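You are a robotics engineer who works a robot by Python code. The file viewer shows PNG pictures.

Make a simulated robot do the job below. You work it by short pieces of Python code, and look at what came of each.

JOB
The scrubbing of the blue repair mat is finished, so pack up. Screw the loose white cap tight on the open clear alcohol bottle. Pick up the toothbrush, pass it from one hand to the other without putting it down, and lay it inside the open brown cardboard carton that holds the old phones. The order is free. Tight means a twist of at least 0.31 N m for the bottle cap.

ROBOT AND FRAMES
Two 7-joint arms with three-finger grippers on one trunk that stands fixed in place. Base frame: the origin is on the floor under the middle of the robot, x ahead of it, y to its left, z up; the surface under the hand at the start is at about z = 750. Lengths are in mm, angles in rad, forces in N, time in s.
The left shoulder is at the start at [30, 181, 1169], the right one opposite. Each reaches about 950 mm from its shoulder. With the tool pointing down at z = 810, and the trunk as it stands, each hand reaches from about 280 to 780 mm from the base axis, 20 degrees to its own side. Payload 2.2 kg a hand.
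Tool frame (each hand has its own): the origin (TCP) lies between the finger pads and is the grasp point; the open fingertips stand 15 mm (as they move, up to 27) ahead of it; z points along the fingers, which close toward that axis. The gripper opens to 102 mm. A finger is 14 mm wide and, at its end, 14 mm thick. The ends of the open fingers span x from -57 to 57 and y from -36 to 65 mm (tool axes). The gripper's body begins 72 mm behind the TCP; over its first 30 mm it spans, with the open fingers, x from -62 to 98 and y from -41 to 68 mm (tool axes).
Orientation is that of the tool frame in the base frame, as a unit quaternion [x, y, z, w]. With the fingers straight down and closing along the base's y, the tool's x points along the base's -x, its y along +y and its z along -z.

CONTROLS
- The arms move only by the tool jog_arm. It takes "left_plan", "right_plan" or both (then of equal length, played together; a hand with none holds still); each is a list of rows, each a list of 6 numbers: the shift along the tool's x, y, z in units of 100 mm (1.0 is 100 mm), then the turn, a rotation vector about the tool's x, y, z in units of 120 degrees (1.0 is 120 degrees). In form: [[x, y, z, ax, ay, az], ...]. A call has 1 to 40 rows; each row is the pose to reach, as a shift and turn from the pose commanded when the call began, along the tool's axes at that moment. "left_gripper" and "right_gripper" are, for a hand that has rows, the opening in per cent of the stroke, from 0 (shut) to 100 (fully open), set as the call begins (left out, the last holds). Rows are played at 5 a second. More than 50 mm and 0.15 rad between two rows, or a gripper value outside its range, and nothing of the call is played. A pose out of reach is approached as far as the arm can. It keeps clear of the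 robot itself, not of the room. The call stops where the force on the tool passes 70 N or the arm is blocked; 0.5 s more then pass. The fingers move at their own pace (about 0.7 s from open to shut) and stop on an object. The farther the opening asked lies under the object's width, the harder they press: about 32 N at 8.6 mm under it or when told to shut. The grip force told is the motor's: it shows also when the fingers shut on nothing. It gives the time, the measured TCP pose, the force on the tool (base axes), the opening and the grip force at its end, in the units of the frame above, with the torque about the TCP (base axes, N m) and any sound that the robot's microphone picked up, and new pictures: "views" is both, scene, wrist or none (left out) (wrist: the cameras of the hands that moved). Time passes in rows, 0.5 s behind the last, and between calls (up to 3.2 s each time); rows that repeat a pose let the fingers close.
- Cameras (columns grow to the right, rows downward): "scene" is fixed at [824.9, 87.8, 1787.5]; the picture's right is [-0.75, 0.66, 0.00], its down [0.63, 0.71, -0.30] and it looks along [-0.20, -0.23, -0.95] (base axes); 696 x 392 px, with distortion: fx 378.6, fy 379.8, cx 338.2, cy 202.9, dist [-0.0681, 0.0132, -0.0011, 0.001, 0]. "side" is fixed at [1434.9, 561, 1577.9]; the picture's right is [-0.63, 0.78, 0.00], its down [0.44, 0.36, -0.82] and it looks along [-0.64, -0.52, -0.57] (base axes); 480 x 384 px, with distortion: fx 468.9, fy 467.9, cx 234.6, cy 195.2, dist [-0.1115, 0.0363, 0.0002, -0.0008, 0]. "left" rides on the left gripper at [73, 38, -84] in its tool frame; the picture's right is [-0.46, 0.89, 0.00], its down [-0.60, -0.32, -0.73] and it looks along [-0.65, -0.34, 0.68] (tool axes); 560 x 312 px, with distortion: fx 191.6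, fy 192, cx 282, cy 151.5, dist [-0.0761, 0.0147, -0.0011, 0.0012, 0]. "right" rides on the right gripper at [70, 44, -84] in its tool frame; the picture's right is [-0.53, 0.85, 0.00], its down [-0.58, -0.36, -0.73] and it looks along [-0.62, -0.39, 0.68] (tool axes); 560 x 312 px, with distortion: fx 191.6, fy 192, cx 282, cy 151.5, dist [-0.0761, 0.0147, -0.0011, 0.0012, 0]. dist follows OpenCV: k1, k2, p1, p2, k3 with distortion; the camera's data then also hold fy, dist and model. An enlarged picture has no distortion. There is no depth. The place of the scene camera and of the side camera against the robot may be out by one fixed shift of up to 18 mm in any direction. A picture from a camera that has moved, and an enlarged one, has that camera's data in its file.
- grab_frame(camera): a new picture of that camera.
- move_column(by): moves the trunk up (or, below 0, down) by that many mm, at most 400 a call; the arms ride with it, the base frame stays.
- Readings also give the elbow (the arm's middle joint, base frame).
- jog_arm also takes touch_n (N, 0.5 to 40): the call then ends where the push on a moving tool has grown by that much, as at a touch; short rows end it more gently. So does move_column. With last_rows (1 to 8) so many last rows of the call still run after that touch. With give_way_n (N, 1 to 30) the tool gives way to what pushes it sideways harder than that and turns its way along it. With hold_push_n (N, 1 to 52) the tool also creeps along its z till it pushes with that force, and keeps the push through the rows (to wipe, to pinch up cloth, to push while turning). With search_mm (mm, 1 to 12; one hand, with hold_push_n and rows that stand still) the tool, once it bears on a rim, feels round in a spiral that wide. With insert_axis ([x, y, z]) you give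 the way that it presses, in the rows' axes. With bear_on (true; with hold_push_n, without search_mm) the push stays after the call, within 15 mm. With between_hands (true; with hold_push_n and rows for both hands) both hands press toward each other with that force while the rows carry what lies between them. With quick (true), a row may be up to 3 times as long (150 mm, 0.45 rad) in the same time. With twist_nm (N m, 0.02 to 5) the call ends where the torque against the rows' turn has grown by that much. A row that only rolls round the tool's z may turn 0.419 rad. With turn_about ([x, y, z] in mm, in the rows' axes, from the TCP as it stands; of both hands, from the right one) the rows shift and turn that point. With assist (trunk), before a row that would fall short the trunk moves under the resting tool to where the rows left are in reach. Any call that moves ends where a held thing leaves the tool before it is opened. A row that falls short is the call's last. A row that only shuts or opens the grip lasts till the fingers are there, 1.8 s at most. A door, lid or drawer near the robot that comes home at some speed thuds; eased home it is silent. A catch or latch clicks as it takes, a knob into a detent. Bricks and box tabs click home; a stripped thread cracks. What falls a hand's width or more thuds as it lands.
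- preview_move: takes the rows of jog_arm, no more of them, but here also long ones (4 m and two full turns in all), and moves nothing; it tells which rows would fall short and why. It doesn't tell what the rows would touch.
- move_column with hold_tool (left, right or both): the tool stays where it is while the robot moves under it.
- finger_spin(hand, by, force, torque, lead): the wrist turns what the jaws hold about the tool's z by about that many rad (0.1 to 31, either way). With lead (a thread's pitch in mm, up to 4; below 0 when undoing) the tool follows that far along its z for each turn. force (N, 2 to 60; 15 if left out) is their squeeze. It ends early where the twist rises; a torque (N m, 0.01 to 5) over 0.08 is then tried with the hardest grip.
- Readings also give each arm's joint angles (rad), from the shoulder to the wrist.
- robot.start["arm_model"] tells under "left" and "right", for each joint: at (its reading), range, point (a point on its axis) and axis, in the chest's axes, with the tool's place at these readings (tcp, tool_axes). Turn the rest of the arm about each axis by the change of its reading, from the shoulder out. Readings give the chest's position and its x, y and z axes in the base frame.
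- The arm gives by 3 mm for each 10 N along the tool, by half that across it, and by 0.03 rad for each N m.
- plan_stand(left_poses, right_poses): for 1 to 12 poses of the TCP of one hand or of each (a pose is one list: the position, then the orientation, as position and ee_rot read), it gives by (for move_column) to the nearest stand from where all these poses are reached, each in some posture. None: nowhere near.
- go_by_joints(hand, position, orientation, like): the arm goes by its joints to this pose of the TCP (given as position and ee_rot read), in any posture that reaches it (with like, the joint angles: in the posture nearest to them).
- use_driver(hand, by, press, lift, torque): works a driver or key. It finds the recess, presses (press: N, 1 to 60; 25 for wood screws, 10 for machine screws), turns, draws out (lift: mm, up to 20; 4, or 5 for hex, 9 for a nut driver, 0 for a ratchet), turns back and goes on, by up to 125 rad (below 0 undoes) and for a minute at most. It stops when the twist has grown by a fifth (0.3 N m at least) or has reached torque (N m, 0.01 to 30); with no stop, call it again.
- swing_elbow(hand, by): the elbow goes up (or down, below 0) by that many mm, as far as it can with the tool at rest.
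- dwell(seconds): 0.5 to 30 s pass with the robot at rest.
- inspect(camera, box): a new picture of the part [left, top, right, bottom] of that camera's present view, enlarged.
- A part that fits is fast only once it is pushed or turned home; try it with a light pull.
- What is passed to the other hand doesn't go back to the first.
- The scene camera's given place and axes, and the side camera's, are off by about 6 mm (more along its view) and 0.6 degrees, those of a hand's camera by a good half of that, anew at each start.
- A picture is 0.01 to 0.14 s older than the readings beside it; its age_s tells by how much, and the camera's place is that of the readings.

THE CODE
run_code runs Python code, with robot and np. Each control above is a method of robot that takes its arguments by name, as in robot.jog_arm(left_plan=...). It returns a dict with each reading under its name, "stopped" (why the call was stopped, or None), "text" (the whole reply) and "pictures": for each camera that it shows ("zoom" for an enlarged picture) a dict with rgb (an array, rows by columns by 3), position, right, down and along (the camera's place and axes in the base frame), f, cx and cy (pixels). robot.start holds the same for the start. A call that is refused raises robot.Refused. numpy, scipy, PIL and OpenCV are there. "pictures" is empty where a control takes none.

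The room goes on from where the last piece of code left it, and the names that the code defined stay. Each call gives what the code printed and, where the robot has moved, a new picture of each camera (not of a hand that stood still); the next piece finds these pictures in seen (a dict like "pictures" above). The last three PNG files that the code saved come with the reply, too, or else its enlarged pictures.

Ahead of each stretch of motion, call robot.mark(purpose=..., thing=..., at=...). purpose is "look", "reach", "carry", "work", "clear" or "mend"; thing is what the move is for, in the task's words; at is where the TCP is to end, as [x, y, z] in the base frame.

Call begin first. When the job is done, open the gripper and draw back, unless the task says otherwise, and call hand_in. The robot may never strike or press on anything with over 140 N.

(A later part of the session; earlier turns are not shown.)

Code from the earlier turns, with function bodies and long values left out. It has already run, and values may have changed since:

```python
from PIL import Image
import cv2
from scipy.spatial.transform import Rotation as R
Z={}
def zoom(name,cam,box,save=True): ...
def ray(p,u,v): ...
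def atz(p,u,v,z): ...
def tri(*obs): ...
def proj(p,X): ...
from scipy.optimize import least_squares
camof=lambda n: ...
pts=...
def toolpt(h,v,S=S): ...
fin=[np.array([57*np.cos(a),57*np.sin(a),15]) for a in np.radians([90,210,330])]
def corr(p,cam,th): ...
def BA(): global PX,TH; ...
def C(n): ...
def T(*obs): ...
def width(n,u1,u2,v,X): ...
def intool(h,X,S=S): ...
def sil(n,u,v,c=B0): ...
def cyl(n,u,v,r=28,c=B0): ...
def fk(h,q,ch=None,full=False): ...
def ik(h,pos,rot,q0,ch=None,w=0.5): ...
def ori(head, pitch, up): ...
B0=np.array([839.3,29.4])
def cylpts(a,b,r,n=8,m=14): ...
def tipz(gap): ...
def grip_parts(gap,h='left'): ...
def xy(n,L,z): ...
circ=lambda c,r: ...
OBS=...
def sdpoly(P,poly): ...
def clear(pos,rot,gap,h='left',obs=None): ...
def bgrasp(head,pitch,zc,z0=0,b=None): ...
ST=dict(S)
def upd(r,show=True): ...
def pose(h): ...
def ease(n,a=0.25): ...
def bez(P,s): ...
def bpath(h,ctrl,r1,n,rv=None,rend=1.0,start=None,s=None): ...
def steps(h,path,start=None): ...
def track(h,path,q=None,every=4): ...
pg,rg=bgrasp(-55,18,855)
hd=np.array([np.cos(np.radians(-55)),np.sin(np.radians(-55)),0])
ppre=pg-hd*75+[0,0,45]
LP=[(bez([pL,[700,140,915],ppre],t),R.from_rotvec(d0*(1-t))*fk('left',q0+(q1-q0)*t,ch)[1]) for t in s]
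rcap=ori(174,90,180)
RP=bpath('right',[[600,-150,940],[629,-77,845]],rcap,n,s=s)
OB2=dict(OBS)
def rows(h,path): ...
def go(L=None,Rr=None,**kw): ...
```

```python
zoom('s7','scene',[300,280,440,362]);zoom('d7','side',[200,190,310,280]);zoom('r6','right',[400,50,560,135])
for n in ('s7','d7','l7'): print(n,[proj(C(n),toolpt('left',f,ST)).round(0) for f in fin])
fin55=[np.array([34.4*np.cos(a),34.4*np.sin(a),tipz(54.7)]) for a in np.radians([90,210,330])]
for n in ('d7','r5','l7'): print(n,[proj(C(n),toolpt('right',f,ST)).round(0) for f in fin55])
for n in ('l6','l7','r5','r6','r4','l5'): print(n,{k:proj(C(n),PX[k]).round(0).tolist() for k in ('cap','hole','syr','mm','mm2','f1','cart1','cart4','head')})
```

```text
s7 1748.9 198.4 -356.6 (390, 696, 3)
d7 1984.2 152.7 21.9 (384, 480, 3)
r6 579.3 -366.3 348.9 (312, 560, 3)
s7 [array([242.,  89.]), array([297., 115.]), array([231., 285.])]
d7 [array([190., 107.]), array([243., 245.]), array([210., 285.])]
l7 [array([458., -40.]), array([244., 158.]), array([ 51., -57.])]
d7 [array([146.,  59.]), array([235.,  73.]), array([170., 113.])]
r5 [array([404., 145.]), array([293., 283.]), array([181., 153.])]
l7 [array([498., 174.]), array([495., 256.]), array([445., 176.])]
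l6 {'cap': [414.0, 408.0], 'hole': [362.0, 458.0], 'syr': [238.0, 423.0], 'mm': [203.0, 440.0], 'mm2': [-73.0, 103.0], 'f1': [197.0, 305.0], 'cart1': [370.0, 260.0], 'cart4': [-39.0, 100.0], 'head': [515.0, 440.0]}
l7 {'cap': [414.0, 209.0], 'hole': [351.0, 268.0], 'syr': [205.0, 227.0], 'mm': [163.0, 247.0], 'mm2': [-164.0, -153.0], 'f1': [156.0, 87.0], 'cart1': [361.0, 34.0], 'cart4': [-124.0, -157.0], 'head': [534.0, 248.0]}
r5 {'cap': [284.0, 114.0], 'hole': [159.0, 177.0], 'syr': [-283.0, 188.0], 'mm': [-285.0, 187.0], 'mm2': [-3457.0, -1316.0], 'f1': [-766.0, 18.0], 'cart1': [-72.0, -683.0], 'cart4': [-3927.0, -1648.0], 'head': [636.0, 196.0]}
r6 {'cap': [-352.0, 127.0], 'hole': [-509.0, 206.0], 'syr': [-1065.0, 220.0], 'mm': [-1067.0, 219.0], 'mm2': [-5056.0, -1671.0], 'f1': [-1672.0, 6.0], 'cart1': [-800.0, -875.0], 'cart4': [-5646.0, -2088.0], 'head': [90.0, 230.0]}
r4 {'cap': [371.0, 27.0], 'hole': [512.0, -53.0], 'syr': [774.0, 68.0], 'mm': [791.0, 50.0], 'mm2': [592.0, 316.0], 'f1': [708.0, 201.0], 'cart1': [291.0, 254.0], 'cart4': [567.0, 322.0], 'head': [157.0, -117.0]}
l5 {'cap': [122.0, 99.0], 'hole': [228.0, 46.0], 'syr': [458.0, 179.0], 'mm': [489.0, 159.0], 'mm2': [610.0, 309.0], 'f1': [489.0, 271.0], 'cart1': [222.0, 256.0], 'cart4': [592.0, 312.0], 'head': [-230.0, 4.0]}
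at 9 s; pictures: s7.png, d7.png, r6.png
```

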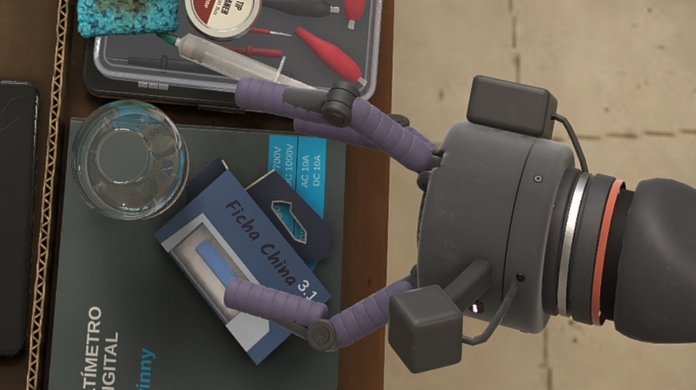

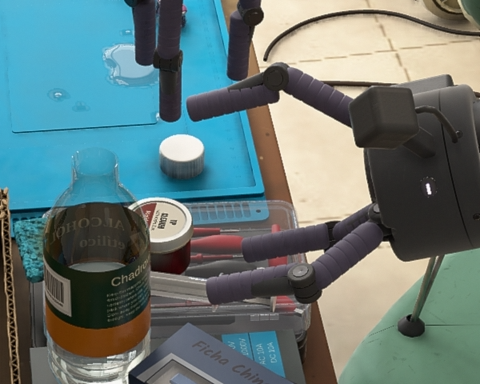

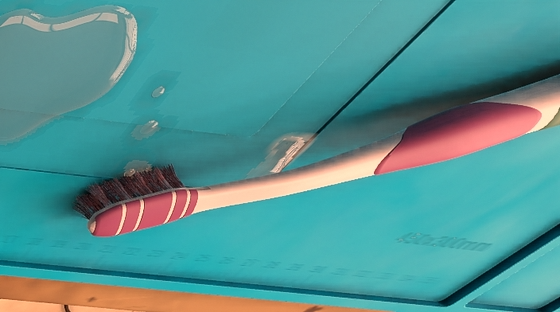

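```python
pts['cap']+=[('l7',421,209),('r5',280,110),('r4',368,27)]
pts['hole']+=[('l5',226,47),('l7',354,268)]
pts['syr']+=[('l7',212,229)]
pts['f1']+=[('l7',165,88)]
pts['cart1']+=[('l6',376,259),('r4',292,255),('l5',221,260)]
pts['cart2']+=[('l6',408,66)]
pts['head']+=[('r6',90,229),('l4',259,125)]
pts['chip']+=[('l4',52,229)]
pts['bl1']=[('sb',497,157),('l7',179,160),('l3',395,191)]
pts['bl1']=[('sb',497,157),('l7',179,160),('d5',277,61)]
pts['bl2']=[('sb',566,160),('l7',173,223),('l3',395,191),('d5',332,57)]
pts['drop']=[('s2',582,88),('r6',158,92),('dt',262,287),('lt',498,217)]
pts['drop2']=[('s2',460,219),('r2',210,79),('r4',128,127),('dc',104,44)]
del pts['mm']
def ftips(gap,ex=1.2): return [np.array([(gap/2+7+ex)*np.cos(a),(gap/2+7+ex)*np.sin(a),tipz(gap)]) for a in np.radians([90,210,330])]
f1=ftips(99.9);f2=ftips(54.7);print(tipz(99.9),tipz(54.7))
known=[('sg',435,364,toolpt('right',f1[0])),('sg',206,299,toolpt('right',f1[1])),
('dg',298,334,toolpt('right',f1[0])),('dg',132,325,toolpt('right',f1[1])),('dg',246,282,toolpt('right',f1[2])),
('dgl',298,344,toolpt('left',f1[0])),('dgl',117,330,toolpt('left',f1[1])),('dgl',205,265,toolpt('left',f1[2])),
('s7',238,93,toolpt('left',f1[0],ST)),('s7',229,292,toolpt('left',f1[2],ST)),
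('d7',190,110,toolpt('left',f1[0],ST)),('d7',246,249,toolpt('left',f1[1],ST)),('d7',210,291,toolpt('left',f1[2],ST)),
('d7',144,60,toolpt('right',f2[0],ST)),('d7',237,74,toolpt('right',f2[1],ST)),('d7',170,115,toolpt('right',f2[2],ST))]
BA()
def silfit(obs,r0=28.2):
    f=lambda x:[sil2(n,u,v,x[:2])-x[2] for n,u,v in obs]
    s=least_squares(f,np.r_[B0,r0]);return s.x.round(1),s.fun.round(1)
def sil2(n,u,v,c):
    o,d=ray(C(n),u,v);t=(c-o[:2])@d[:2]/(d[:2]@d[:2]);return np.linalg.norm((o+t*d)[:2]-c)
print(silfit([('rb2',350,103),('rb2',170,228),('db2',155,200),('db2',313,200),('l6',172,185),('l6',200,123),('l6',266,247),('l6',290,222),('lb',205,180),('lb',324,165)]))
print('mouth',T(('sb',315,184),('db',247,37),('dc',156,140)))
```

```text
15.478942849223207 26.32524131209894
chip [ 484.8 -449.   753.1] [(-0.4, 1.3), (-0.2, 1.0), (0.5, -0.0), (-0.8, -0.8), (-1.7, 1.2)]
cu [ 646.1 -393.3  754.4] [(-0.2, 0.1), (0.3, -0.0), (-0.2, 0.1)]
scrap [ 613.2 -403.4  761.5] [(-0.1, 0.4), (0.4, -0.1), (-0.6, 0.3)]
ring [ 527.2 -495.2  752.9] [(0.4, -0.7), (-0.2, -0.1), (0.4, 0.4), (0.9, -0.6)]
A [ 399.1 -376.3  753.6] [(0.2, 0.1), (-0.3, -0.0), (-0.1, -0.0)]
B [ 411.  -372.9  753.6] [(0.1, -0.2), (0.1, 0.2), (0.0, 0.3)]
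C [ 413.1 -360.6  753.2] [(0.5, 0.1), (-0.4, 0.2), (-0.2, 0.2)]
ball [ 700.5 -252.3  754.5] [(0.3, -0.8), (-0.1, 0.5), (0.2, 0.2), (0.5, 0.4)]
hole [634.6 -12.1 749.4] [(-2.0, -0.3), (-0.4, -0.2), (1.7, 0.7), (0.8, 0.3), (2.1, 0.1)]
syr [739.8  75.3 800. ] [(-0.1, 0.2), (0.5, -0.5), (-0.1, 0.0), (0.7, -0.2)]
tail [ 443.3 -349.6  756.9] [(-0.3, -1.9), (1.3, -0.1), (0.7, 0.1)]
head [ 506.3 -173.2  765.7] [(-0.3, 0.7), (-0.2, -0.7), (-0.3, 0.7), (-1.2, -0.7), (-2.6, -0.7)]
cart1 [ 757.5 -115.9  793.1] [(-1.0, 0.8), (0.5, -3.5), (-0.2, 0.1), (-0.1, -1.5), (-0.1, 0.4), (-0.1, 0.3), (0.5, -0.7)]
cap [629.  -78.4 766. ] [(-0.7, 0.1), (-0.1, 0.1), (-2.8, -0.4), (0.6, 1.2), (0.2, 0.1)]
cart2 [ 881.3 -241.5  851.9] [(2.2, 1.1), (0.1, -0.9), (-0.8, -0.4), (-0.9, 0.6)]
cart3 [1083.9  -39.7  852.8] [(-0.1, -0.0), (0.1, 0.0)]
cart4 [961.1  85.1 794. ] [(-1.4, -0.2), (0.4, -0.2), (0.3, -0.2)]
mm2 [962.3  99.2 793.6] [(-0.6, -1.2), (0.4, 0.3), (0.2, 0.3)]
f1 [804.1  63.7 823.1] [(1.0, 0.1), (-0.5, 0.7), (-0.7, 1.1), (-0.0, 0.3)]
f2 [854.4  62.6 812.9] [(0.3, 0.0), (-0.4, -0.0)]
f3 [857.9 143.5 825.3] [(-2.8, 0.4), (-0.9, -1.6), (1.4, -3.1)]
f4 [806.3 144.8 825.3] [(-0.7, -2.4), (0.9, 0.5), (0.1, 0.5)]
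bl1 [774.4  64.8 793.1] [(0.7, -0.6), (-1.0, -0.6), (-0.2, -0.2)]
bl2 [753.1  85.9 792.4] [(0.9, 0.3), (-0.4, 0.2), (-1.7, 0.6), (-0.3, 0.3)]
drop [ 533.  -203.   750.7] [(0.5, 0.3), (0.7, -0.3), (0.4, -1.2), (1.7, -0.8)]
drop2 [ 622.2 -192.1  751.8] [(0.2, 0.3), (-0.3, 0.2), (0.2, -0.5), (-0.4, -0.2)]
sg [ 1.1 -1.5]
sg [-0.9  0.2]
dg [-2.4  0.4]
dg [-2.1  0.9]
dg [-2.2  0.7]
dgl [2.8 1.6]
dgl [1.7 2. ]
dgl [0.4 0.9]
s7 [ 2.  -0.9]
s7 [0.  0.5]
d7 [-1.  -2.2]
d7 [-2.1  0.4]
d7 [-0.4 -0.2]
d7 [ 1.7 -0.3]
d7 [1.1 0.7]
d7 [0.9 1. ]
[[ 8.5090e-01 -1.2965e+00  9.3820e+00  9.0000e-04 -9.9000e-03  5.4000e-03]
 [-1.3151e+00 -2.6030e-01 -1.9496e+00 -2.3000e-03  2.3000e-03  3.6000e-03]
 [-4.4704e+00 -2.0782e+00  1.8705e+00 -2.5000e-03  2.5000e-03 -5.2000e-03]
 [ 1.9600e-02  1.6173e+00  8.4390e-01 -3.2000e-03 -1.1900e-02 -4.1000e-03]] [ -3.56090649 -13.30559372  -6.93765412]
(array([838.9,  28.8,  28.7]), array([ 0.6,  0.3, -0.5, -0.5, -0.4,  0.4,  0.2, -0.6,  0.5,  0.1]))
mouth (array([837.5,  28.4, 937.7]), [0.1, 0.2, 0.3])
at 9 s; pictures: none, as the robot has not moved
```

```python
B0=np.array([838.5,28.7])
pg,rg=bgrasp(-55,18,856,z0=-2)
lat=np.array([-hd[1],hd[0],0])
pgA=pg-lat*0.8
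n=12
LP=bpath('left',[pg-hd*30+[0,0,16]-lat*1.5,pgA],rg,n)
pcap=np.array([629,-78.4,780.5])
RP=bpath('right',[pcap+[0,0,30],pcap],rcap,n)
OB2['bottle']=(circ(B0,28.5),905)
for p,r in LP[::2]+LP[-1:]: print(sorted((v,k) for k,v in clear(p,r,92,obs=OB2).items())[:3])
robot.mark(purpose='reach',thing='alcohol bottle and white cap',at=pg.round().tolist())
go(LP,RP,left_gripper=92)
print(pgA,(pose('left')[1]*rg.inv()).as_rotvec(),(pose('right')[1]*rcap.inv()).as_rotvec())
zoom('s8','scene',[285,280,401,346]);zoom('d8','side',[190,215,280,290])
```

```text
[((37.4, 'f330'), 'bottle'), ((39.1, 'f90'), 'neck'), ((39.9, 'f210'), 'syr')]
[((26.1, 'f330'), 'bottle'), ((29.4, 'f90'), 'neck'), ((30.6, 'f210'), 'ficha')]
[((11.3, 'f90'), 'bottle'), ((20.4, 'f90'), 'neck'), ((22.2, 'f210'), 'syr')]
[((4.9, 'f90'), 'bottle'), ((14.0, 'k210'), 'syr'), ((19.1, 'f330'), 'neck')]
[((4.1, 'f90'), 'bottle'), ((7.4, 'k210'), 'syr'), ((11.2, 'f210'), 'case')]
[((3.5, 'f210'), 'bottle'), ((4.3, 'k210'), 'syr'), ((6.1, 'f210'), 'case')]
[((3.7, 'f210'), 'bottle'), ((3.7, 'k210'), 'syr'), ((5.5, 'f210'), 'case')]
time_s: 12.4
left_position: [831.3, 21.4, 855.6]
left_ee_rot: [0.808, 0.034, 0.316, 0.496]
left_ft_force: [0.0, 0.7, 0.0]
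left_wrist_torque: [0.0, 0.03, -0.01]
left_finger_gap: 92.1
left_finger_force: 0.1
left_joint angles: [0.058, 1.154, 0.117, 0.866, 1.281, 0.756, 2.142]
left_elbow: [393.0, 232.9, 1080.5]
right_position: [628.9, -77.2, 782.6]
right_ee_rot: [0.999, -0.05, -0.002, -0.003]
right_ft_force: [-0.8, 0.6, 0.7]
right_wrist_torque: [0.03, 0.0, 0.01]
right_finger_gap: 54.7
right_finger_force: 0.1
right_joint angles: [-0.169, 0.838, 0.229, 1.234, -0.424, 0.944, -2.606]
right_elbow: [346.6, -194.2, 1185.7]
left joints allow a turn about the tool's z of: [5.411, -0.873]
right joints allow a turn about the tool's z of: [5.585, -0.349]
trunk travel left (down, up): [-83.0, 457.0]
chest position: [4.1, -0.8, 997.0]
chest axes: [[1.0, 0.0, -0.0043], [0.0, 1.0, -0.0003], [0.0043, 0.0003, 1.0]]
[829.35160666  19.97217477 855.38196601] [ 0.00015061 -0.00174893 -0.00205302] [0.00619955 0.00367957 0.00470309]
s8 2188.9 320.4 -445.8 (390, 696, 3)
d8 2380.2 237.7 -101.0 (384, 480, 3)
at 12 s; pictures: scene, right, left, side, s8.png, d8.png
```

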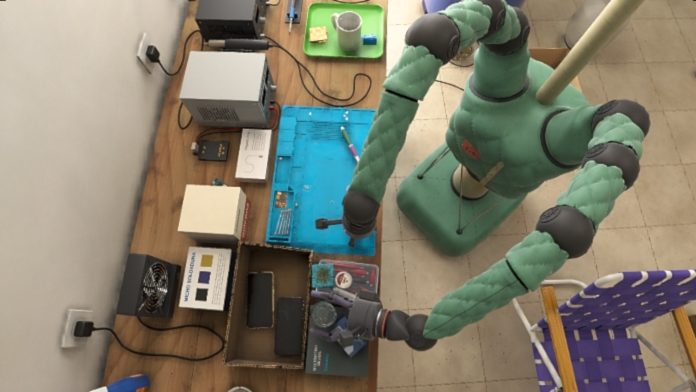

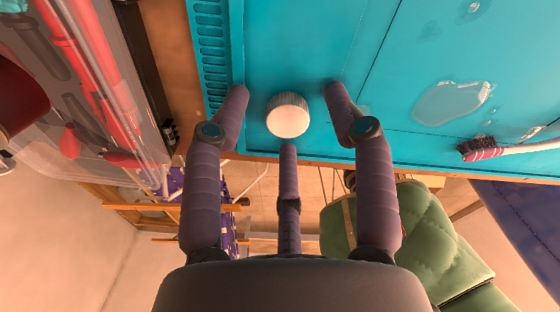

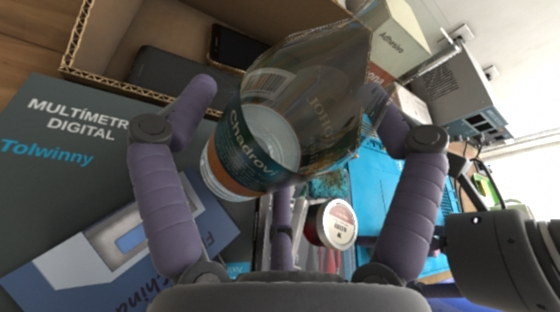

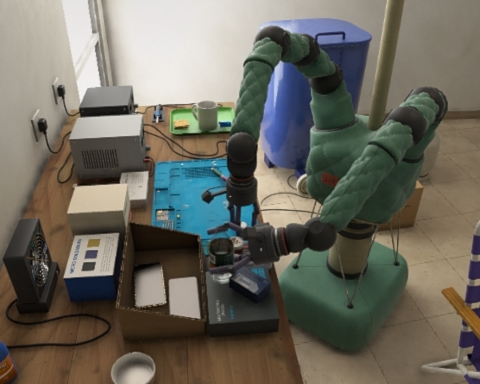

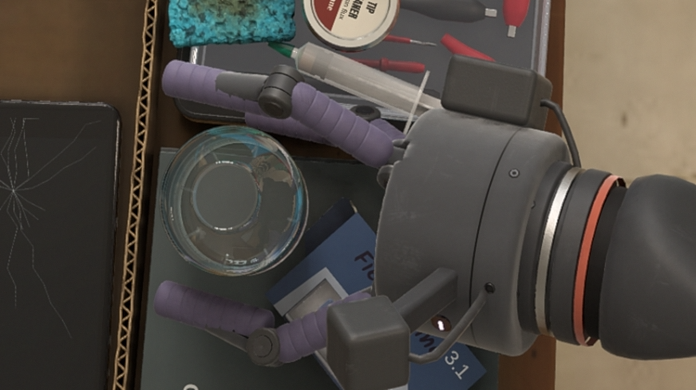

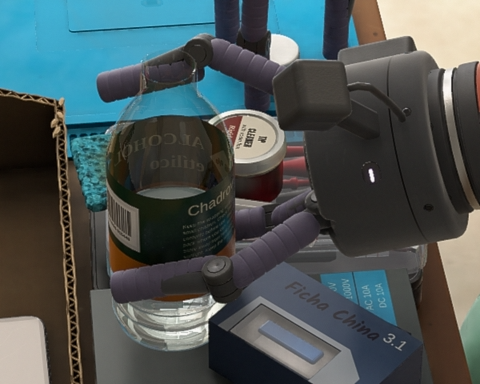

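```python
pgB=pg+[0,0,-1.5]
robot.mark(purpose='reach',thing='alcohol bottle and white cap',at=pgB.round().tolist())
go([(pgB,rg)]*5,[(pcap+[0,0,0.3],rcap)]*5,left_gripper=66,right_gripper=18)
zoom('s9','scene',[285,280,401,346]);zoom('d9','side',[190,215,280,290]);zoom('r9','right',[230,70,350,170])
```

```text
time_s: 13.9
left_position: [828.2, 19.4, 855.0]
left_ee_rot: [0.808, 0.037, 0.317, 0.494]
left_ft_force: [0.4, 0.0, 0.1]
left_mean force: [-0.28, 0.34, 1.01]
left_wrist_torque: [0.06, -0.03, -0.01]
left_finger_gap: 72.0
left_finger_force: 24.8
left_joint angles: [0.054, 1.136, 0.133, 0.885, 1.302, 0.742, 2.119]
left_elbow: [387.2, 236.7, 1083.9]
right_position: [629.2, -78.3, 781.1]
right_ee_rot: [0.999, -0.054, 0.002, -0.001]
right_ft_force: [0.2, 1.1, 2.4]
right_mean force: [0.34, 1.77, 3.34]
right_wrist_torque: [0.04, 0.0, -0.04]
right_finger_gap: 25.8
right_finger_force: 30.8
right_joint angles: [-0.169, 0.834, 0.232, 1.239, -0.433, 0.934, -2.588]
right_elbow: [347.7, -192.3, 1188.2]
left joints allow a turn about the tool's z of: [5.411, -0.873]
right joints allow a turn about the tool's z of: [5.585, -0.349]
trunk travel left (down, up): [-83.0, 457.0]
chest position: [4.1, -0.7, 997.0]
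chest axes: [[1.0, 0.0, -0.0042], [0.0, 1.0, -0.0004], [0.0042, 0.0004, 1.0]]
s9 2188.9 320.4 -445.8 (390, 696, 3)
d9 2380.2 237.7 -101.0 (384, 480, 3)
r9 587.4 254.9 254.4 (312, 560, 3)
at 14 s; pictures: scene, right, left, side, s9.png, d9.png, r9.png
```

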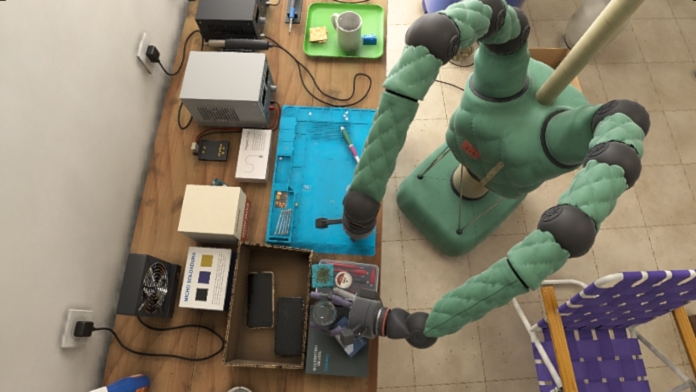

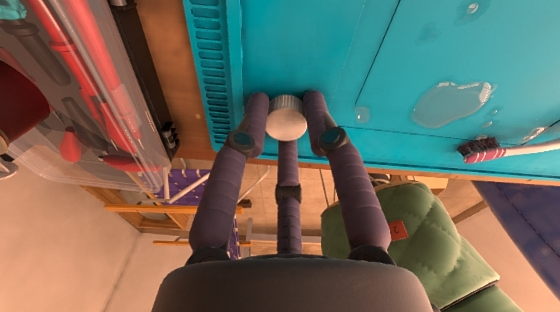

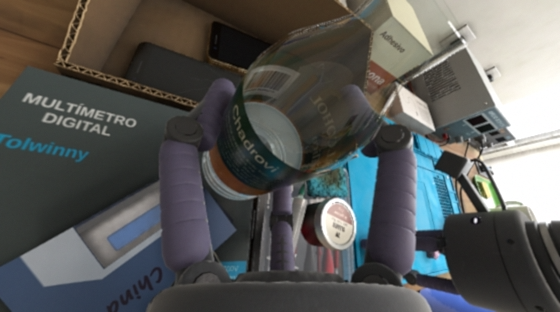

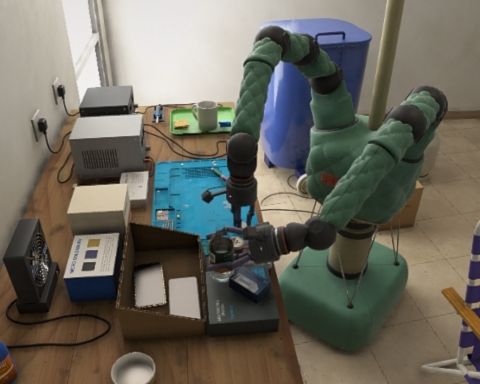

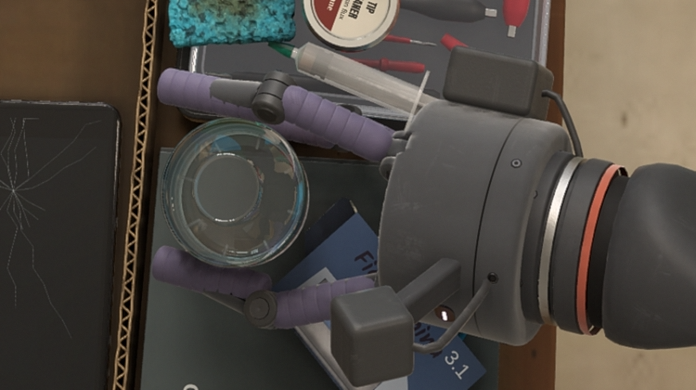

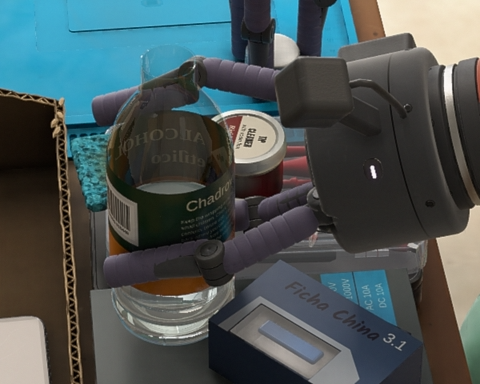

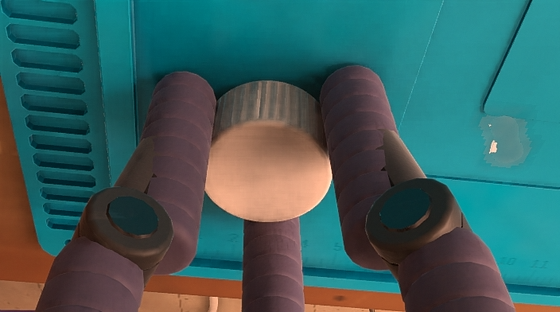

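```python
from scipy.spatial import cKDTree
PG,RG=pose('left')
print('mouth now',T(('s9',230,189),('d9',167,60)),'before',T(('s8',227,198),('d8',168,67)))
Bn=np.array([837.0,26.5])
BOT=RG.inv().apply(np.r_[cylpts([*Bn,793],[*Bn,905],28.5,12,24),cylpts([*Bn,905],[*Bn,938],13,5)]-PG)
CAPP=cylpts([0,0,15],[0,0,31],15,3)
def cloud(p,r,gap,h,extra=None):
    P=np.vstack(list(grip_parts(gap,h).values())+([extra] if extra is not None else []));return r.apply(P)+p
def cclear(W,obs):
    o={}
    for k,(poly,top) in obs.items():
        a=sdpoly(W[:,:2],poly);b=W[:,2]-top
        o[k]=round(float(np.where((a<0)&(b<0),np.maximum(a,b),np.hypot(np.maximum(a,0),np.maximum(b,0))).min()),1)
    return sorted((v,k) for k,v in o.items())[:2]
M=np.array([650,-50.])
pm=PG+np.r_[M-Bn,25]
n=24
LP=bpath('left',[PG+[0,0,70],PG+[0,-3,95],pm+[50,20,50],pm],rg,n)
pr=pose('right')[0]
RP=bpath('right',[pr+[0,0,150],[620,-90,1060],[645,-55,1060],[650,-50,1010]],rcap,n)
for (p,r),(p2,r2) in list(zip(LP,RP))[1::2]:
    A=cloud(p,r,72,'left',BOT);Bc=cloud(p2,r2,26,'right',CAPP)
    print(p.round(),p2.round(),round(cKDTree(A).query(Bc)[0].min(),1),cclear(A,OBS))
print(steps('left',LP),steps('right',RP))
print(robot.preview_move(left_plan=rows('left',LP),right_plan=rows('right',RP))['text'])
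```

```text
mouth now (array([835.4,  26.8, 939.8]), [0.9, 0.9]) before (array([838. ,  28.8, 938.6]), [0.3, 0.3])
[828.  19. 860.] [629. -78. 792.] 119.9 [(4.1, 'case'), (5.6, 'mm')]
[828.  19. 874.] [629. -79. 825.] 121.2 [(8.0, 'ficha'), (18.3, 'case')]
[826.  18. 894.] [628. -79. 876.] 124.0 [(12.0, 'ficha'), (36.7, 'syr')]
[819.  15. 912.] [628. -80. 930.] 118.3 [(28.5, 'ficha'), (43.0, 'tin')]
[804.   9. 923.] [629. -78. 974.] 107.2 [(41.6, 'ficha'), (41.9, 'tin')]
[782.  -1. 928.] [ 631.  -75. 1007.] 87.4 [(42.4, 'tin'), (51.6, 'ficha')]
[753. -12. 927.] [ 635.  -70. 1028.] 61.8 [(41.3, 'tin'), (59.3, 'syr')]
[720. -26. 920.] [ 639.  -64. 1037.] 39.5 [(34.4, 'tin'), (54.5, 'sponge')]
[685. -40. 908.] [ 644.  -57. 1034.] 22.5 [(26.2, 'tin'), (46.3, 'sponge')]
[659. -50. 894.] [ 648.  -52. 1023.] 15.4 [(38.8, 'case'), (43.4, 'tin')]
[645. -56. 884.] [ 650.  -50. 1014.] 16.1 [(35.5, 'case'), (57.1, 'tin')]
[641. -57. 880.] [ 650.  -50. 1010.] 16.1 [(35.6, 'case'), (60.7, 'sponge')]
(np.float64(19.8), 0.0) (np.float64(28.2), 0.0)
every row is in reach
at 14 s; pictures: scene, side
```

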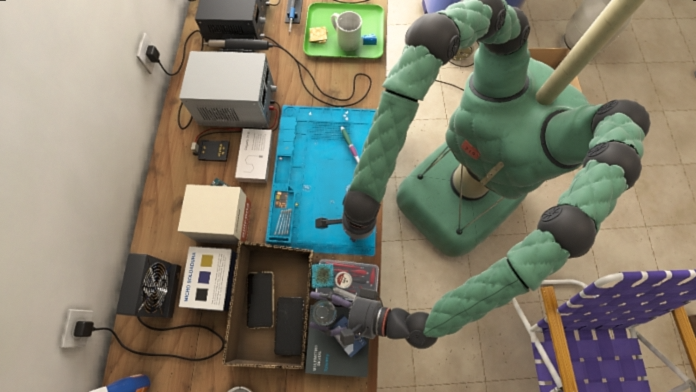

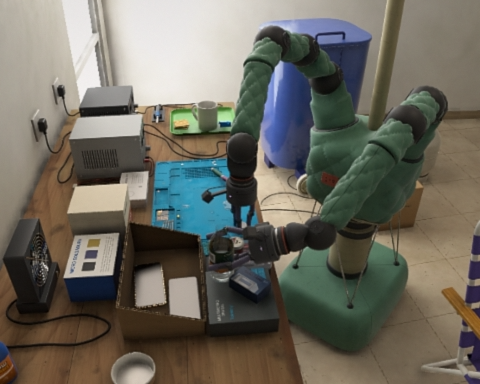

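```python
robot.mark(purpose='carry',thing='alcohol bottle and white cap',at=[650,-50,1010])
go(LP,RP,left_gripper=58)
print(pm,(pose('left')[1]*rg.inv()).as_rotvec(),(pose('right')[1]*rcap.inv()).as_rotvec())
def zat(name,cam,X,w,h):
    p=corr(robot.grab_frame(camera=cam)['pictures'][cam],cam,TH);u,v=proj(p,X);H,W=p['rgb'].shape[:2]
    l=int(np.clip(u-w/2,0,W-w));t=int(np.clip(v-h/2,0,H-h))
    return zoom(name,cam,[l,t,l+w,t+h])
zat('d10','side',[650,-50,905],110,88);zat('r10','right',[650,-50,950],200,130);zat('d11','side',[650,-50,970],60,48)
```

```text
time_s: 19.3
left_position: [641.8, -58.8, 880.9]
left_ee_rot: [0.809, 0.035, 0.315, 0.495]
left_ft_force: [0.0, -0.3, -0.4]
left_wrist_torque: [-0.02, 0.03, 0.01]
left_finger_gap: 72.0
left_finger_force: 31.5
left_joint angles: [-0.087, 0.532, 0.539, 1.543, 1.96, 0.672, 1.403]
left_elbow: [305.9, 233.2, 1210.3]
right_position: [650.4, -48.1, 1008.6]
right_ee_rot: [0.999, -0.05, 0.001, 0.001]
right_ft_force: [0.4, 0.6, -0.4]
right_wrist_torque: [0.0, -0.02, 0.0]
right_finger_gap: 25.8
right_finger_force: 30.9
right_joint angles: [-0.326, 0.834, 0.01, 0.944, -0.335, 1.47, -2.663]
right_elbow: [317.4, -164.5, 1237.0]
left joints allow a turn about the tool's z of: [5.061, -1.571]
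right joints allow a turn about the tool's z of: [5.585, -0.349]
trunk travel left (down, up): [-83.0, 457.0]
chest position: [3.7, -0.9, 996.5]
chest axes: [[1.0, 0.0, -0.0039], [0.0, 1.0, -0.0002], [0.0039, 0.0002, 1.0]]
[641.2 -57.1 880. ] [ 0.00205639  0.00156137 -0.00086684] [-0.00210141 -0.00189211  0.00470311]
d10 2034.8 194.4 214.5 (384, 480, 3)
r10 438.6 270.8 303.4 (312, 560, 3)
d11 3732.9 156.7 409.4 (384, 480, 3)
at 19 s; pictures: scene, right, left, side, d10.png, r10.png, d11.png
```

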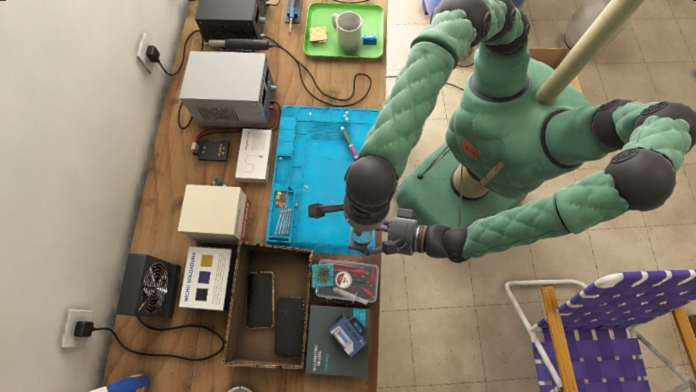

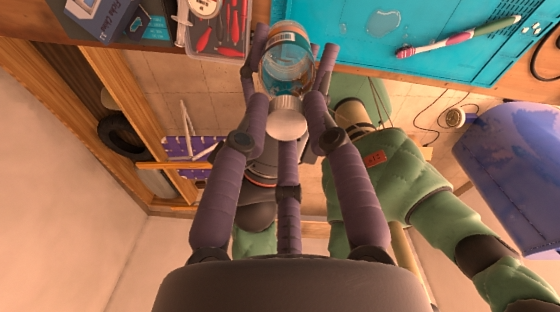

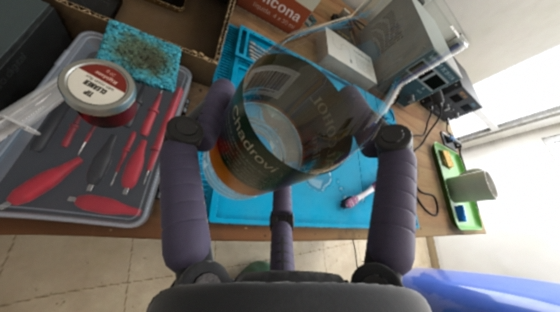

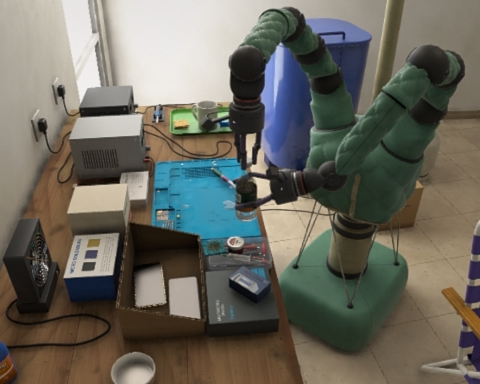

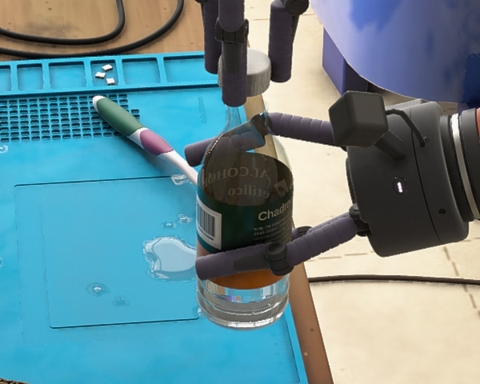

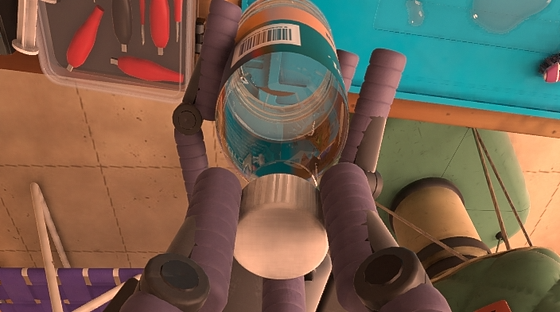

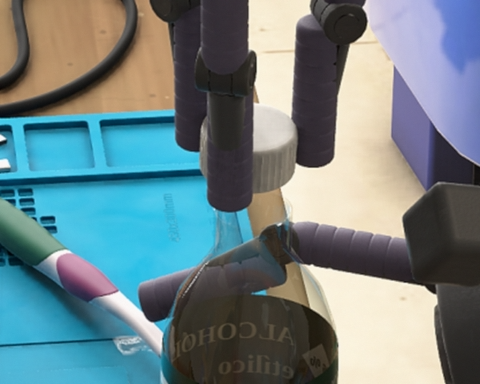

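```python
zat('r11','right',[650,-50,935],150,125);zoom('l11','left',[190,0,420,205],False)
def over(n,circles,sc=2,name=None):
    im=np.array(Image.fromarray(Z[n]['rgb']).resize((Z[n]['rgb'].shape[1]*sc,Z[n]['rgb'].shape[0]*sc),Image.LANCZOS))
    for c,r,col in circles:
        P=np.array([proj(C(n),np.array(c)+[r*np.cos(a),r*np.sin(a),0]) for a in np.linspace(0,2*np.pi,60)])
        for q in (P+.5)*sc-.5:
            if np.abs(q).max()<5000: cv2.circle(im,(int(q[0]*16),int(q[1]*16)),16,col,-1,cv2.LINE_AA,4)
    Image.fromarray(im).save(name or 'o_'+n+'.png')
pl,rl=pose('left');pr,rr=pose('right')
mouth=pl+rl.apply(RG.inv().apply(np.array([836.3,27,939])-PG));print(mouth)
cs=[(mouth,11.8,(255,0,0)),(mouth-[0,0,49.5],28.4,(255,0,0)),(mouth-[0,0,109],28.4,(255,0,0)),(pr+rr.apply([0,0,15]),14.5,(0,255,0)),(pr+rr.apply([0,0,30]),14.8,(0,255,0))]
for n in ('d11','r11','l11'): over(n,cs)
```

```text
r11 457.2 270.3 329.6 (312, 560, 3)
l11 273.6 244.0 231.9 (312, 560, 3)
[650.09735745 -51.28988688 964.88882104]
at 19 s; pictures: o_d11.png, o_r11.png, o_l11.png
```

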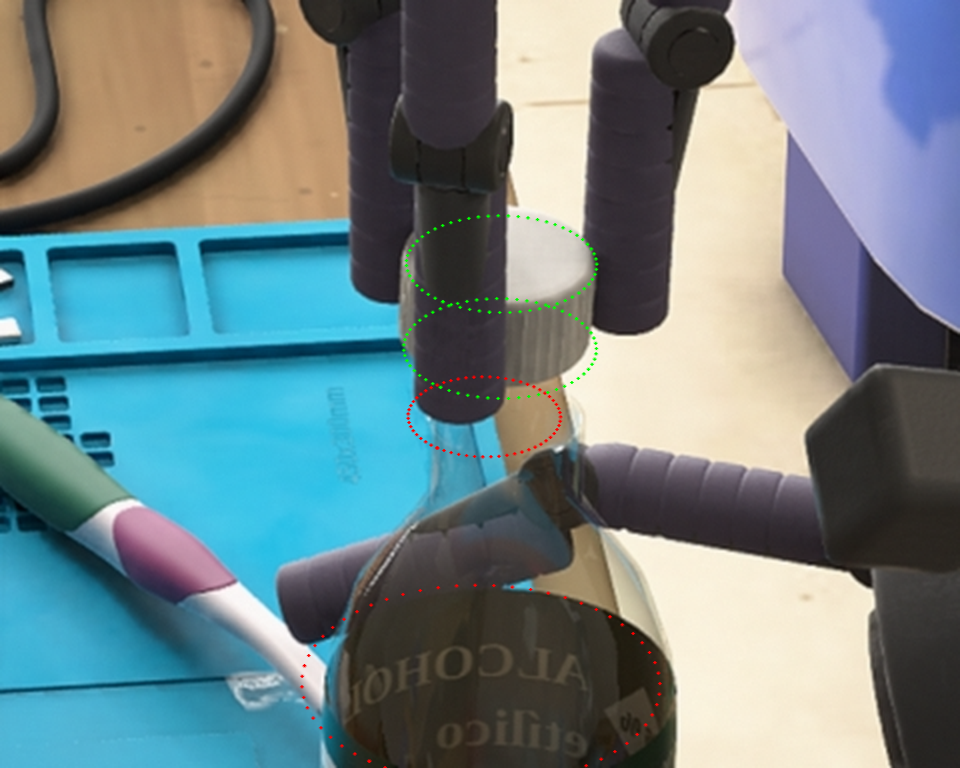

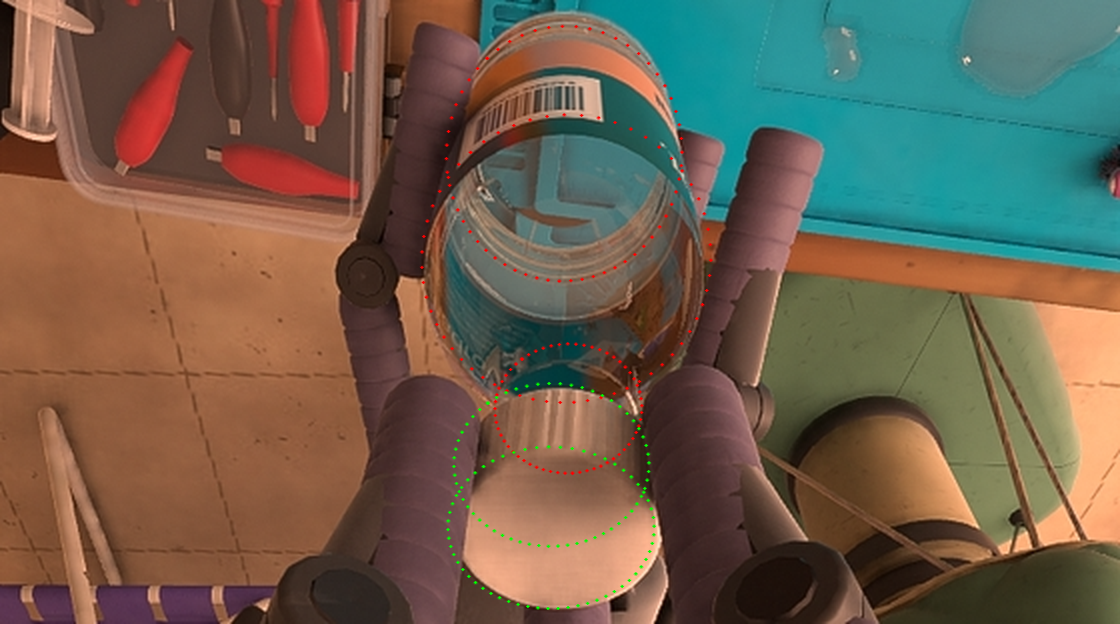

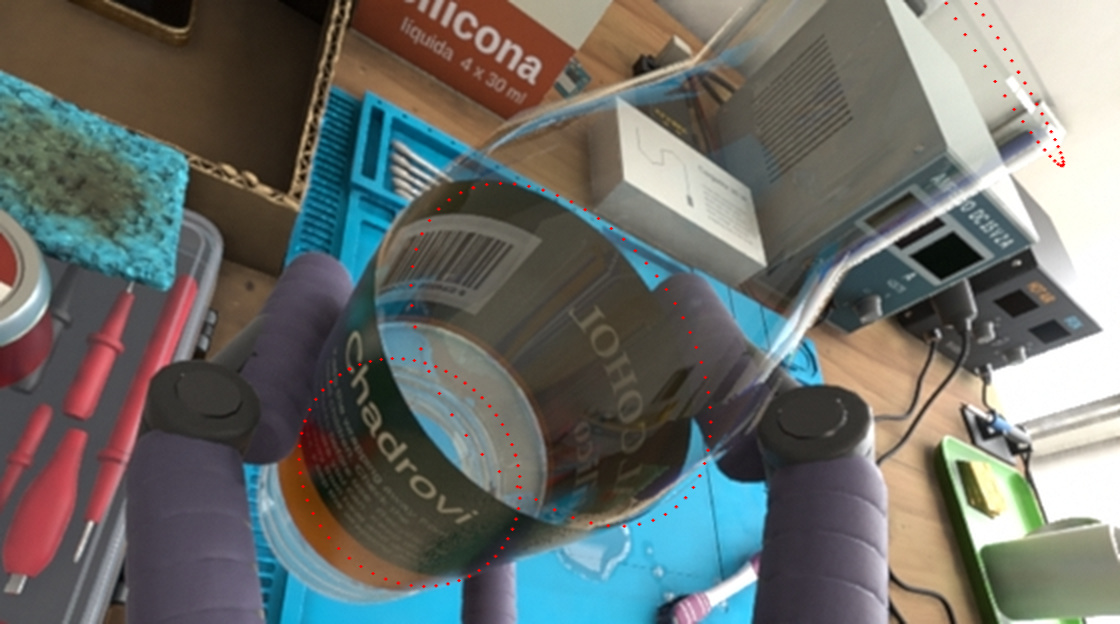

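```python
def fitbottle(sils,rings,m0):
    def f(x):
        m=x[:3];a=np.array([x[3],x[4],1]);a/=np.linalg.norm(a);r=[]
        for n,u,v,rad in sils:
            o,d=ray(C(n),u,v);c=np.cross(d,a);r.append(abs((m-o)@c)/np.linalg.norm(c)-rad)
        e=np.cross(a,[1,0,0]);e/=np.linalg.norm(e);g=np.cross(a,e);t=np.linspace(0,2*np.pi,1500)[:,None]
        for n,u,v,dz,rad in rings:
            o,d=ray(C(n),u,v);P=m-a*dz+rad*(np.cos(t)*e+np.sin(t)*g)
            r.append(np.linalg.norm(np.cross(P-o,d),axis=1).min())
        return np.array(r)
    s=least_squares(f,np.r_[m0,0,0],x_scale=[1,1,1,.01,.01]);print(s.x.round(3),s.fun.round(1));return s.x
sl=[('d11',214,240,11.8),('d11',291.5,225,11.8),('d11',161.5,350,28),('d11',338.5,350,28),('d10',197,290,28),('d10',290.5,288,28),
('r11',212.5,135,28),('r11',351.5,135,28),('r11',235,45,28),('r11',332.5,45,28)]
rs=[('r11',285,67,49.5,28),('r11',285,20,109,28),('d11',250,294,49.5,28),('d10',244,289,109,28)]
rl_=[('l11',u/2,v/2,49.5,28) for u,v in [(470,180),(375,300),(440,455),(600,522),(693,420),(600,222)]]+[('l11',140,240,109,28),('l11',200,292.5,109,28),('l11',165,277,109,28)]
sl_=[('l11',480,97,11.8),('l11',360,17,11.8)]
xa=fitbottle(sl,rs,mouth);xb=fitbottle(sl+sl_,rs+rl_,mouth);xc=fitbottle(sl_,rl_,mouth)
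print('cap top',T(('d11',249,128),('r11',280,264)),pr+rr.apply([0,0,14]))
zat('s11','scene',[650,-50,900],90,52)
```

```text
[ 6.48010e+02 -4.85230e+01  9.63343e+02  1.10000e-02  1.10000e-02] [ 0.1  0.3  0.3 -0.   0.2  0.4 -0.7 -0.7 -0.5 -0.5  0.1  0.8  0.2  0. ]
[ 6.52114e+02 -4.62950e+01  9.65181e+02  3.00000e-02  2.40000e-02] [-0.6  0.9 -0.5  0.5 -0.3  0.8 -4.4  2.  -1.9  0.2 -0.9  1.1  0.5  0.3
  0.   0.3  1.3  1.4  1.   1.6  1.8  1.   2.8  1.6  0.1]
[ 6.52869e+02 -4.55880e+01  9.65151e+02  4.00000e-03  2.30000e-02] [-0.1 -0.1  0.7  0.2  0.5  0.5  0.1  0.6  0.5  0.2  0.3]
cap top (array([649.8, -49.5, 993.6]), [0.5, 0.5]) [650.42655864 -48.12935723 994.60005597]
s11 2830.8 176.9 -30.4 (390, 696, 3)
at 19 s; pictures: s11.png
```

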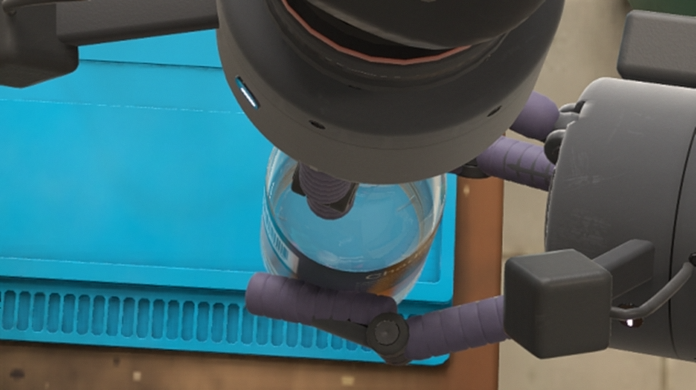

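```python
xa2=fitbottle(sl+[('s11',263,190,28),('s11',445,195,28)],rs+[('s11',352,272,49.5,28)],mouth)
pr,rr=pose('right')
rs_=R.from_rotvec([-0.007,0.007,0])*rcap
tgt=pr+[-1.5,1.2,0]
RP=[(tgt+[0,0,-d],rs_) for d in (3,7,11,14,16,18,20,22,24,26,28)]
robot.mark(purpose='carry',thing='white cap',at=(tgt+[0,0,-25]).round().tolist())
go(None,RP,touch_n=3)
zat('d12','side',[650,-50,955],60,48);zat('r12','right',[650,-50,935],150,125);zoom('l12','left',[190,0,500,205])
```

```text
[ 6.48258e+02 -4.89580e+01  9.63454e+02  1.20000e-02  9.00000e-03] [-0.3  0.7 -0.1  0.3  0.   0.5 -0.7 -1.  -0.6 -0.5  1.1 -1.4  0.2  0.6
  0.2  0.1  0.1]
time_s: 22.2
left_position: [641.0, -57.5, 879.6]
left_ee_rot: [0.808, 0.037, 0.313, 0.497]
left_ft_force: [0.0, -0.2, -2.1]
left_wrist_torque: [-0.04, 0.02, 0.02]
left_finger_gap: 72.0
left_finger_force: 31.4
left_joint angles: [-0.087, 0.534, 0.539, 1.541, 1.96, 0.674, 1.407]
left_elbow: [306.6, 230.2, 1211.8]
right_position: [648.0, -48.0, 984.1]
right_ee_rot: [0.999, -0.054, -0.003, 0.003]
right_ft_force: [0.1, -0.4, 0.8]
right_wrist_torque: [0.03, -0.03, -0.01]
right_finger_gap: 25.5
right_finger_force: 30.1
right_joint angles: [-0.316, 0.826, 0.042, 0.986, -0.342, 1.415, -2.642]
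right_elbow: [319.2, -165.4, 1235.7]
right joints allow a turn about the tool's z of: [5.585, -0.349]
trunk travel left (down, up): [-82.0, 458.0]
chest position: [3.7, -0.8, 996.5]
chest axes: [[1.0, 0.0, -0.0039], [0.0, 1.0, -0.0003], [0.0039, 0.0003, 1.0]]
stopped in row 11 (right hand): the force on the tool changed by as much as was asked; the commanded pose now lies on the row's line, as far along as the tool got
d12 3732.9 156.7 369.4 (384, 480, 3)
r12 460.8 277.9 300.6 (312, 560, 3)
l12 266.0 181.7 230.4 (312, 560, 3)
at 22 s; pictures: scene, right, side, d12.png, r12.png, l12.png
```

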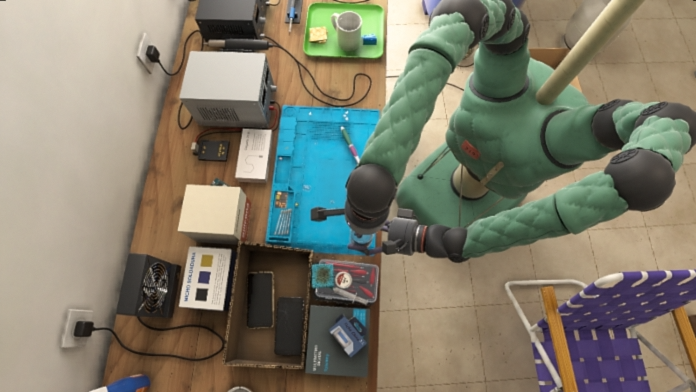

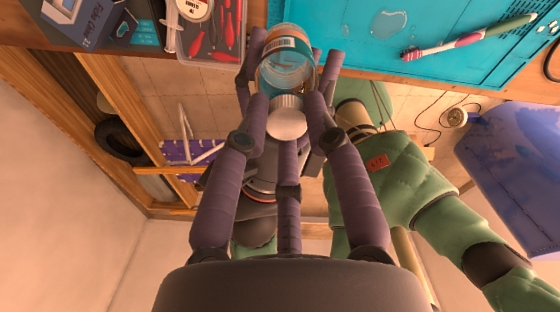

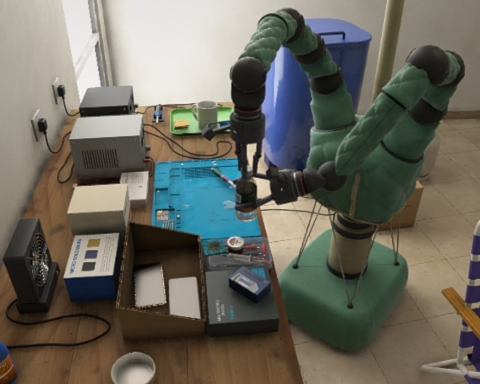

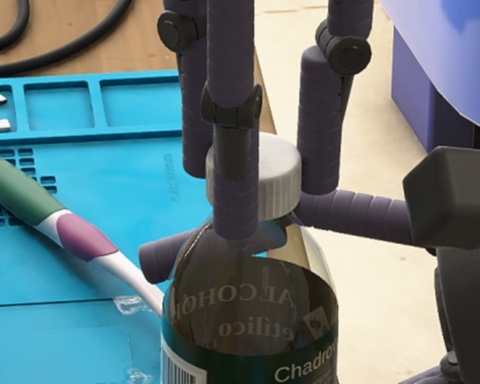

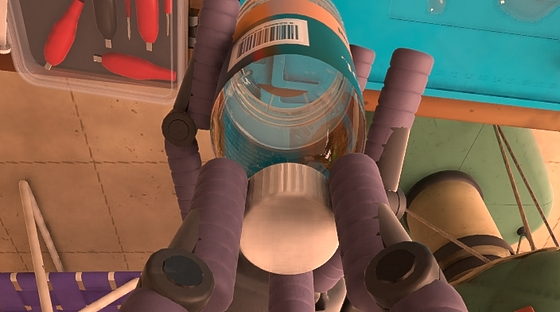

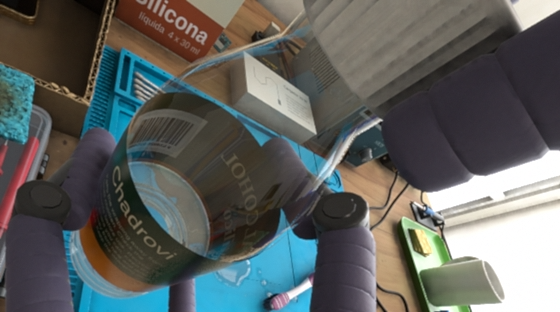

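```python
pl,rl=pose('left');pr,rr=pose('right')
A=cKDTree(cloud(pl,rl,72,'left'))
cl=[round(A.query(cloud(pr-[0,0,5],rr*R.from_rotvec([0,0,a]),34,'right'))[0].min(),1) for a in np.arange(0,5.6,.3)]
print(cl)
if min(cl)>6:
    robot.mark(purpose='work',thing='white cap',at=(pr-[0,0,4]).round().tolist())
    plan=[[0,0,0,0,0,float(a/np.radians(120))] for a in np.linspace(5.4/36,5.4,36)]
    upd(robot.jog_arm(right_plan=plan,hold_push_n=5,twist_nm=0.2))
    zat('d13','side',[650,-50,955],60,48);zat('r13','right',[650,-50,935],150,125);zoom('l13','left',[190,0,500,205])
```

```text
[np.float64(17.6), np.float64(17.9), np.float64(14.4), np.float64(12.6), np.float64(12.9), np.float64(15.0), np.float64(15.3), np.float64(17.6), np.float64(17.7), np.float64(14.3), np.float64(12.7), np.float64(12.9), np.float64(15.2), np.float64(15.3), np.float64(17.9), np.float64(17.6), np.float64(14.4), np.float64(12.7), np.float64(13.0)]
time_s: 29.0
left_position: [641.0, -57.9, 879.4]
left_ee_rot: [0.809, 0.04, 0.314, 0.495]
left_ft_force: [-0.3, -0.8, -3.3]
left_wrist_torque: [0.0, 0.04, 0.32]
left_finger_gap: 72.0
left_finger_force: 31.7
left_joint angles: [-0.089, 0.532, 0.541, 1.541, 1.969, 0.67, 1.401]
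left_elbow: [308.0, 236.5, 1209.9]
right_position: [648.4, -46.0, 980.6]
right_ee_rot: [0.643, 0.766, -0.009, 0.001]
right_ft_force: [-0.7, 0.7, 1.1]
right_wrist_torque: [-0.03, 0.0, -0.35]
right_finger_gap: 25.5
right_finger_force: 29.5
right_joint angles: [-0.318, 0.773, 0.176, 0.894, -0.346, 1.431, 1.787]
right_elbow: [320.9, -163.3, 1229.4]
right joints allow a turn about the tool's z of: [1.222, -4.712]
trunk travel left (down, up): [-82.0, 458.0]
chest position: [3.6, -0.9, 996.5]
chest axes: [[1.0, 0.0, -0.0038], [0.0, 1.0, -0.0002], [0.0038, 0.0002, 1.0]]
stopped in row 32 (right hand): the torque grew by the amount asked; the commanded pose is now the measured one
d13 3732.9 156.7 369.4 (384, 480, 3)
r13 463.1 265.0 283.6 (312, 560, 3)
l13 266.0 181.7 230.4 (312, 560, 3)
at 29 s; pictures: scene, right, side, d13.png, r13.png, l13.png
```

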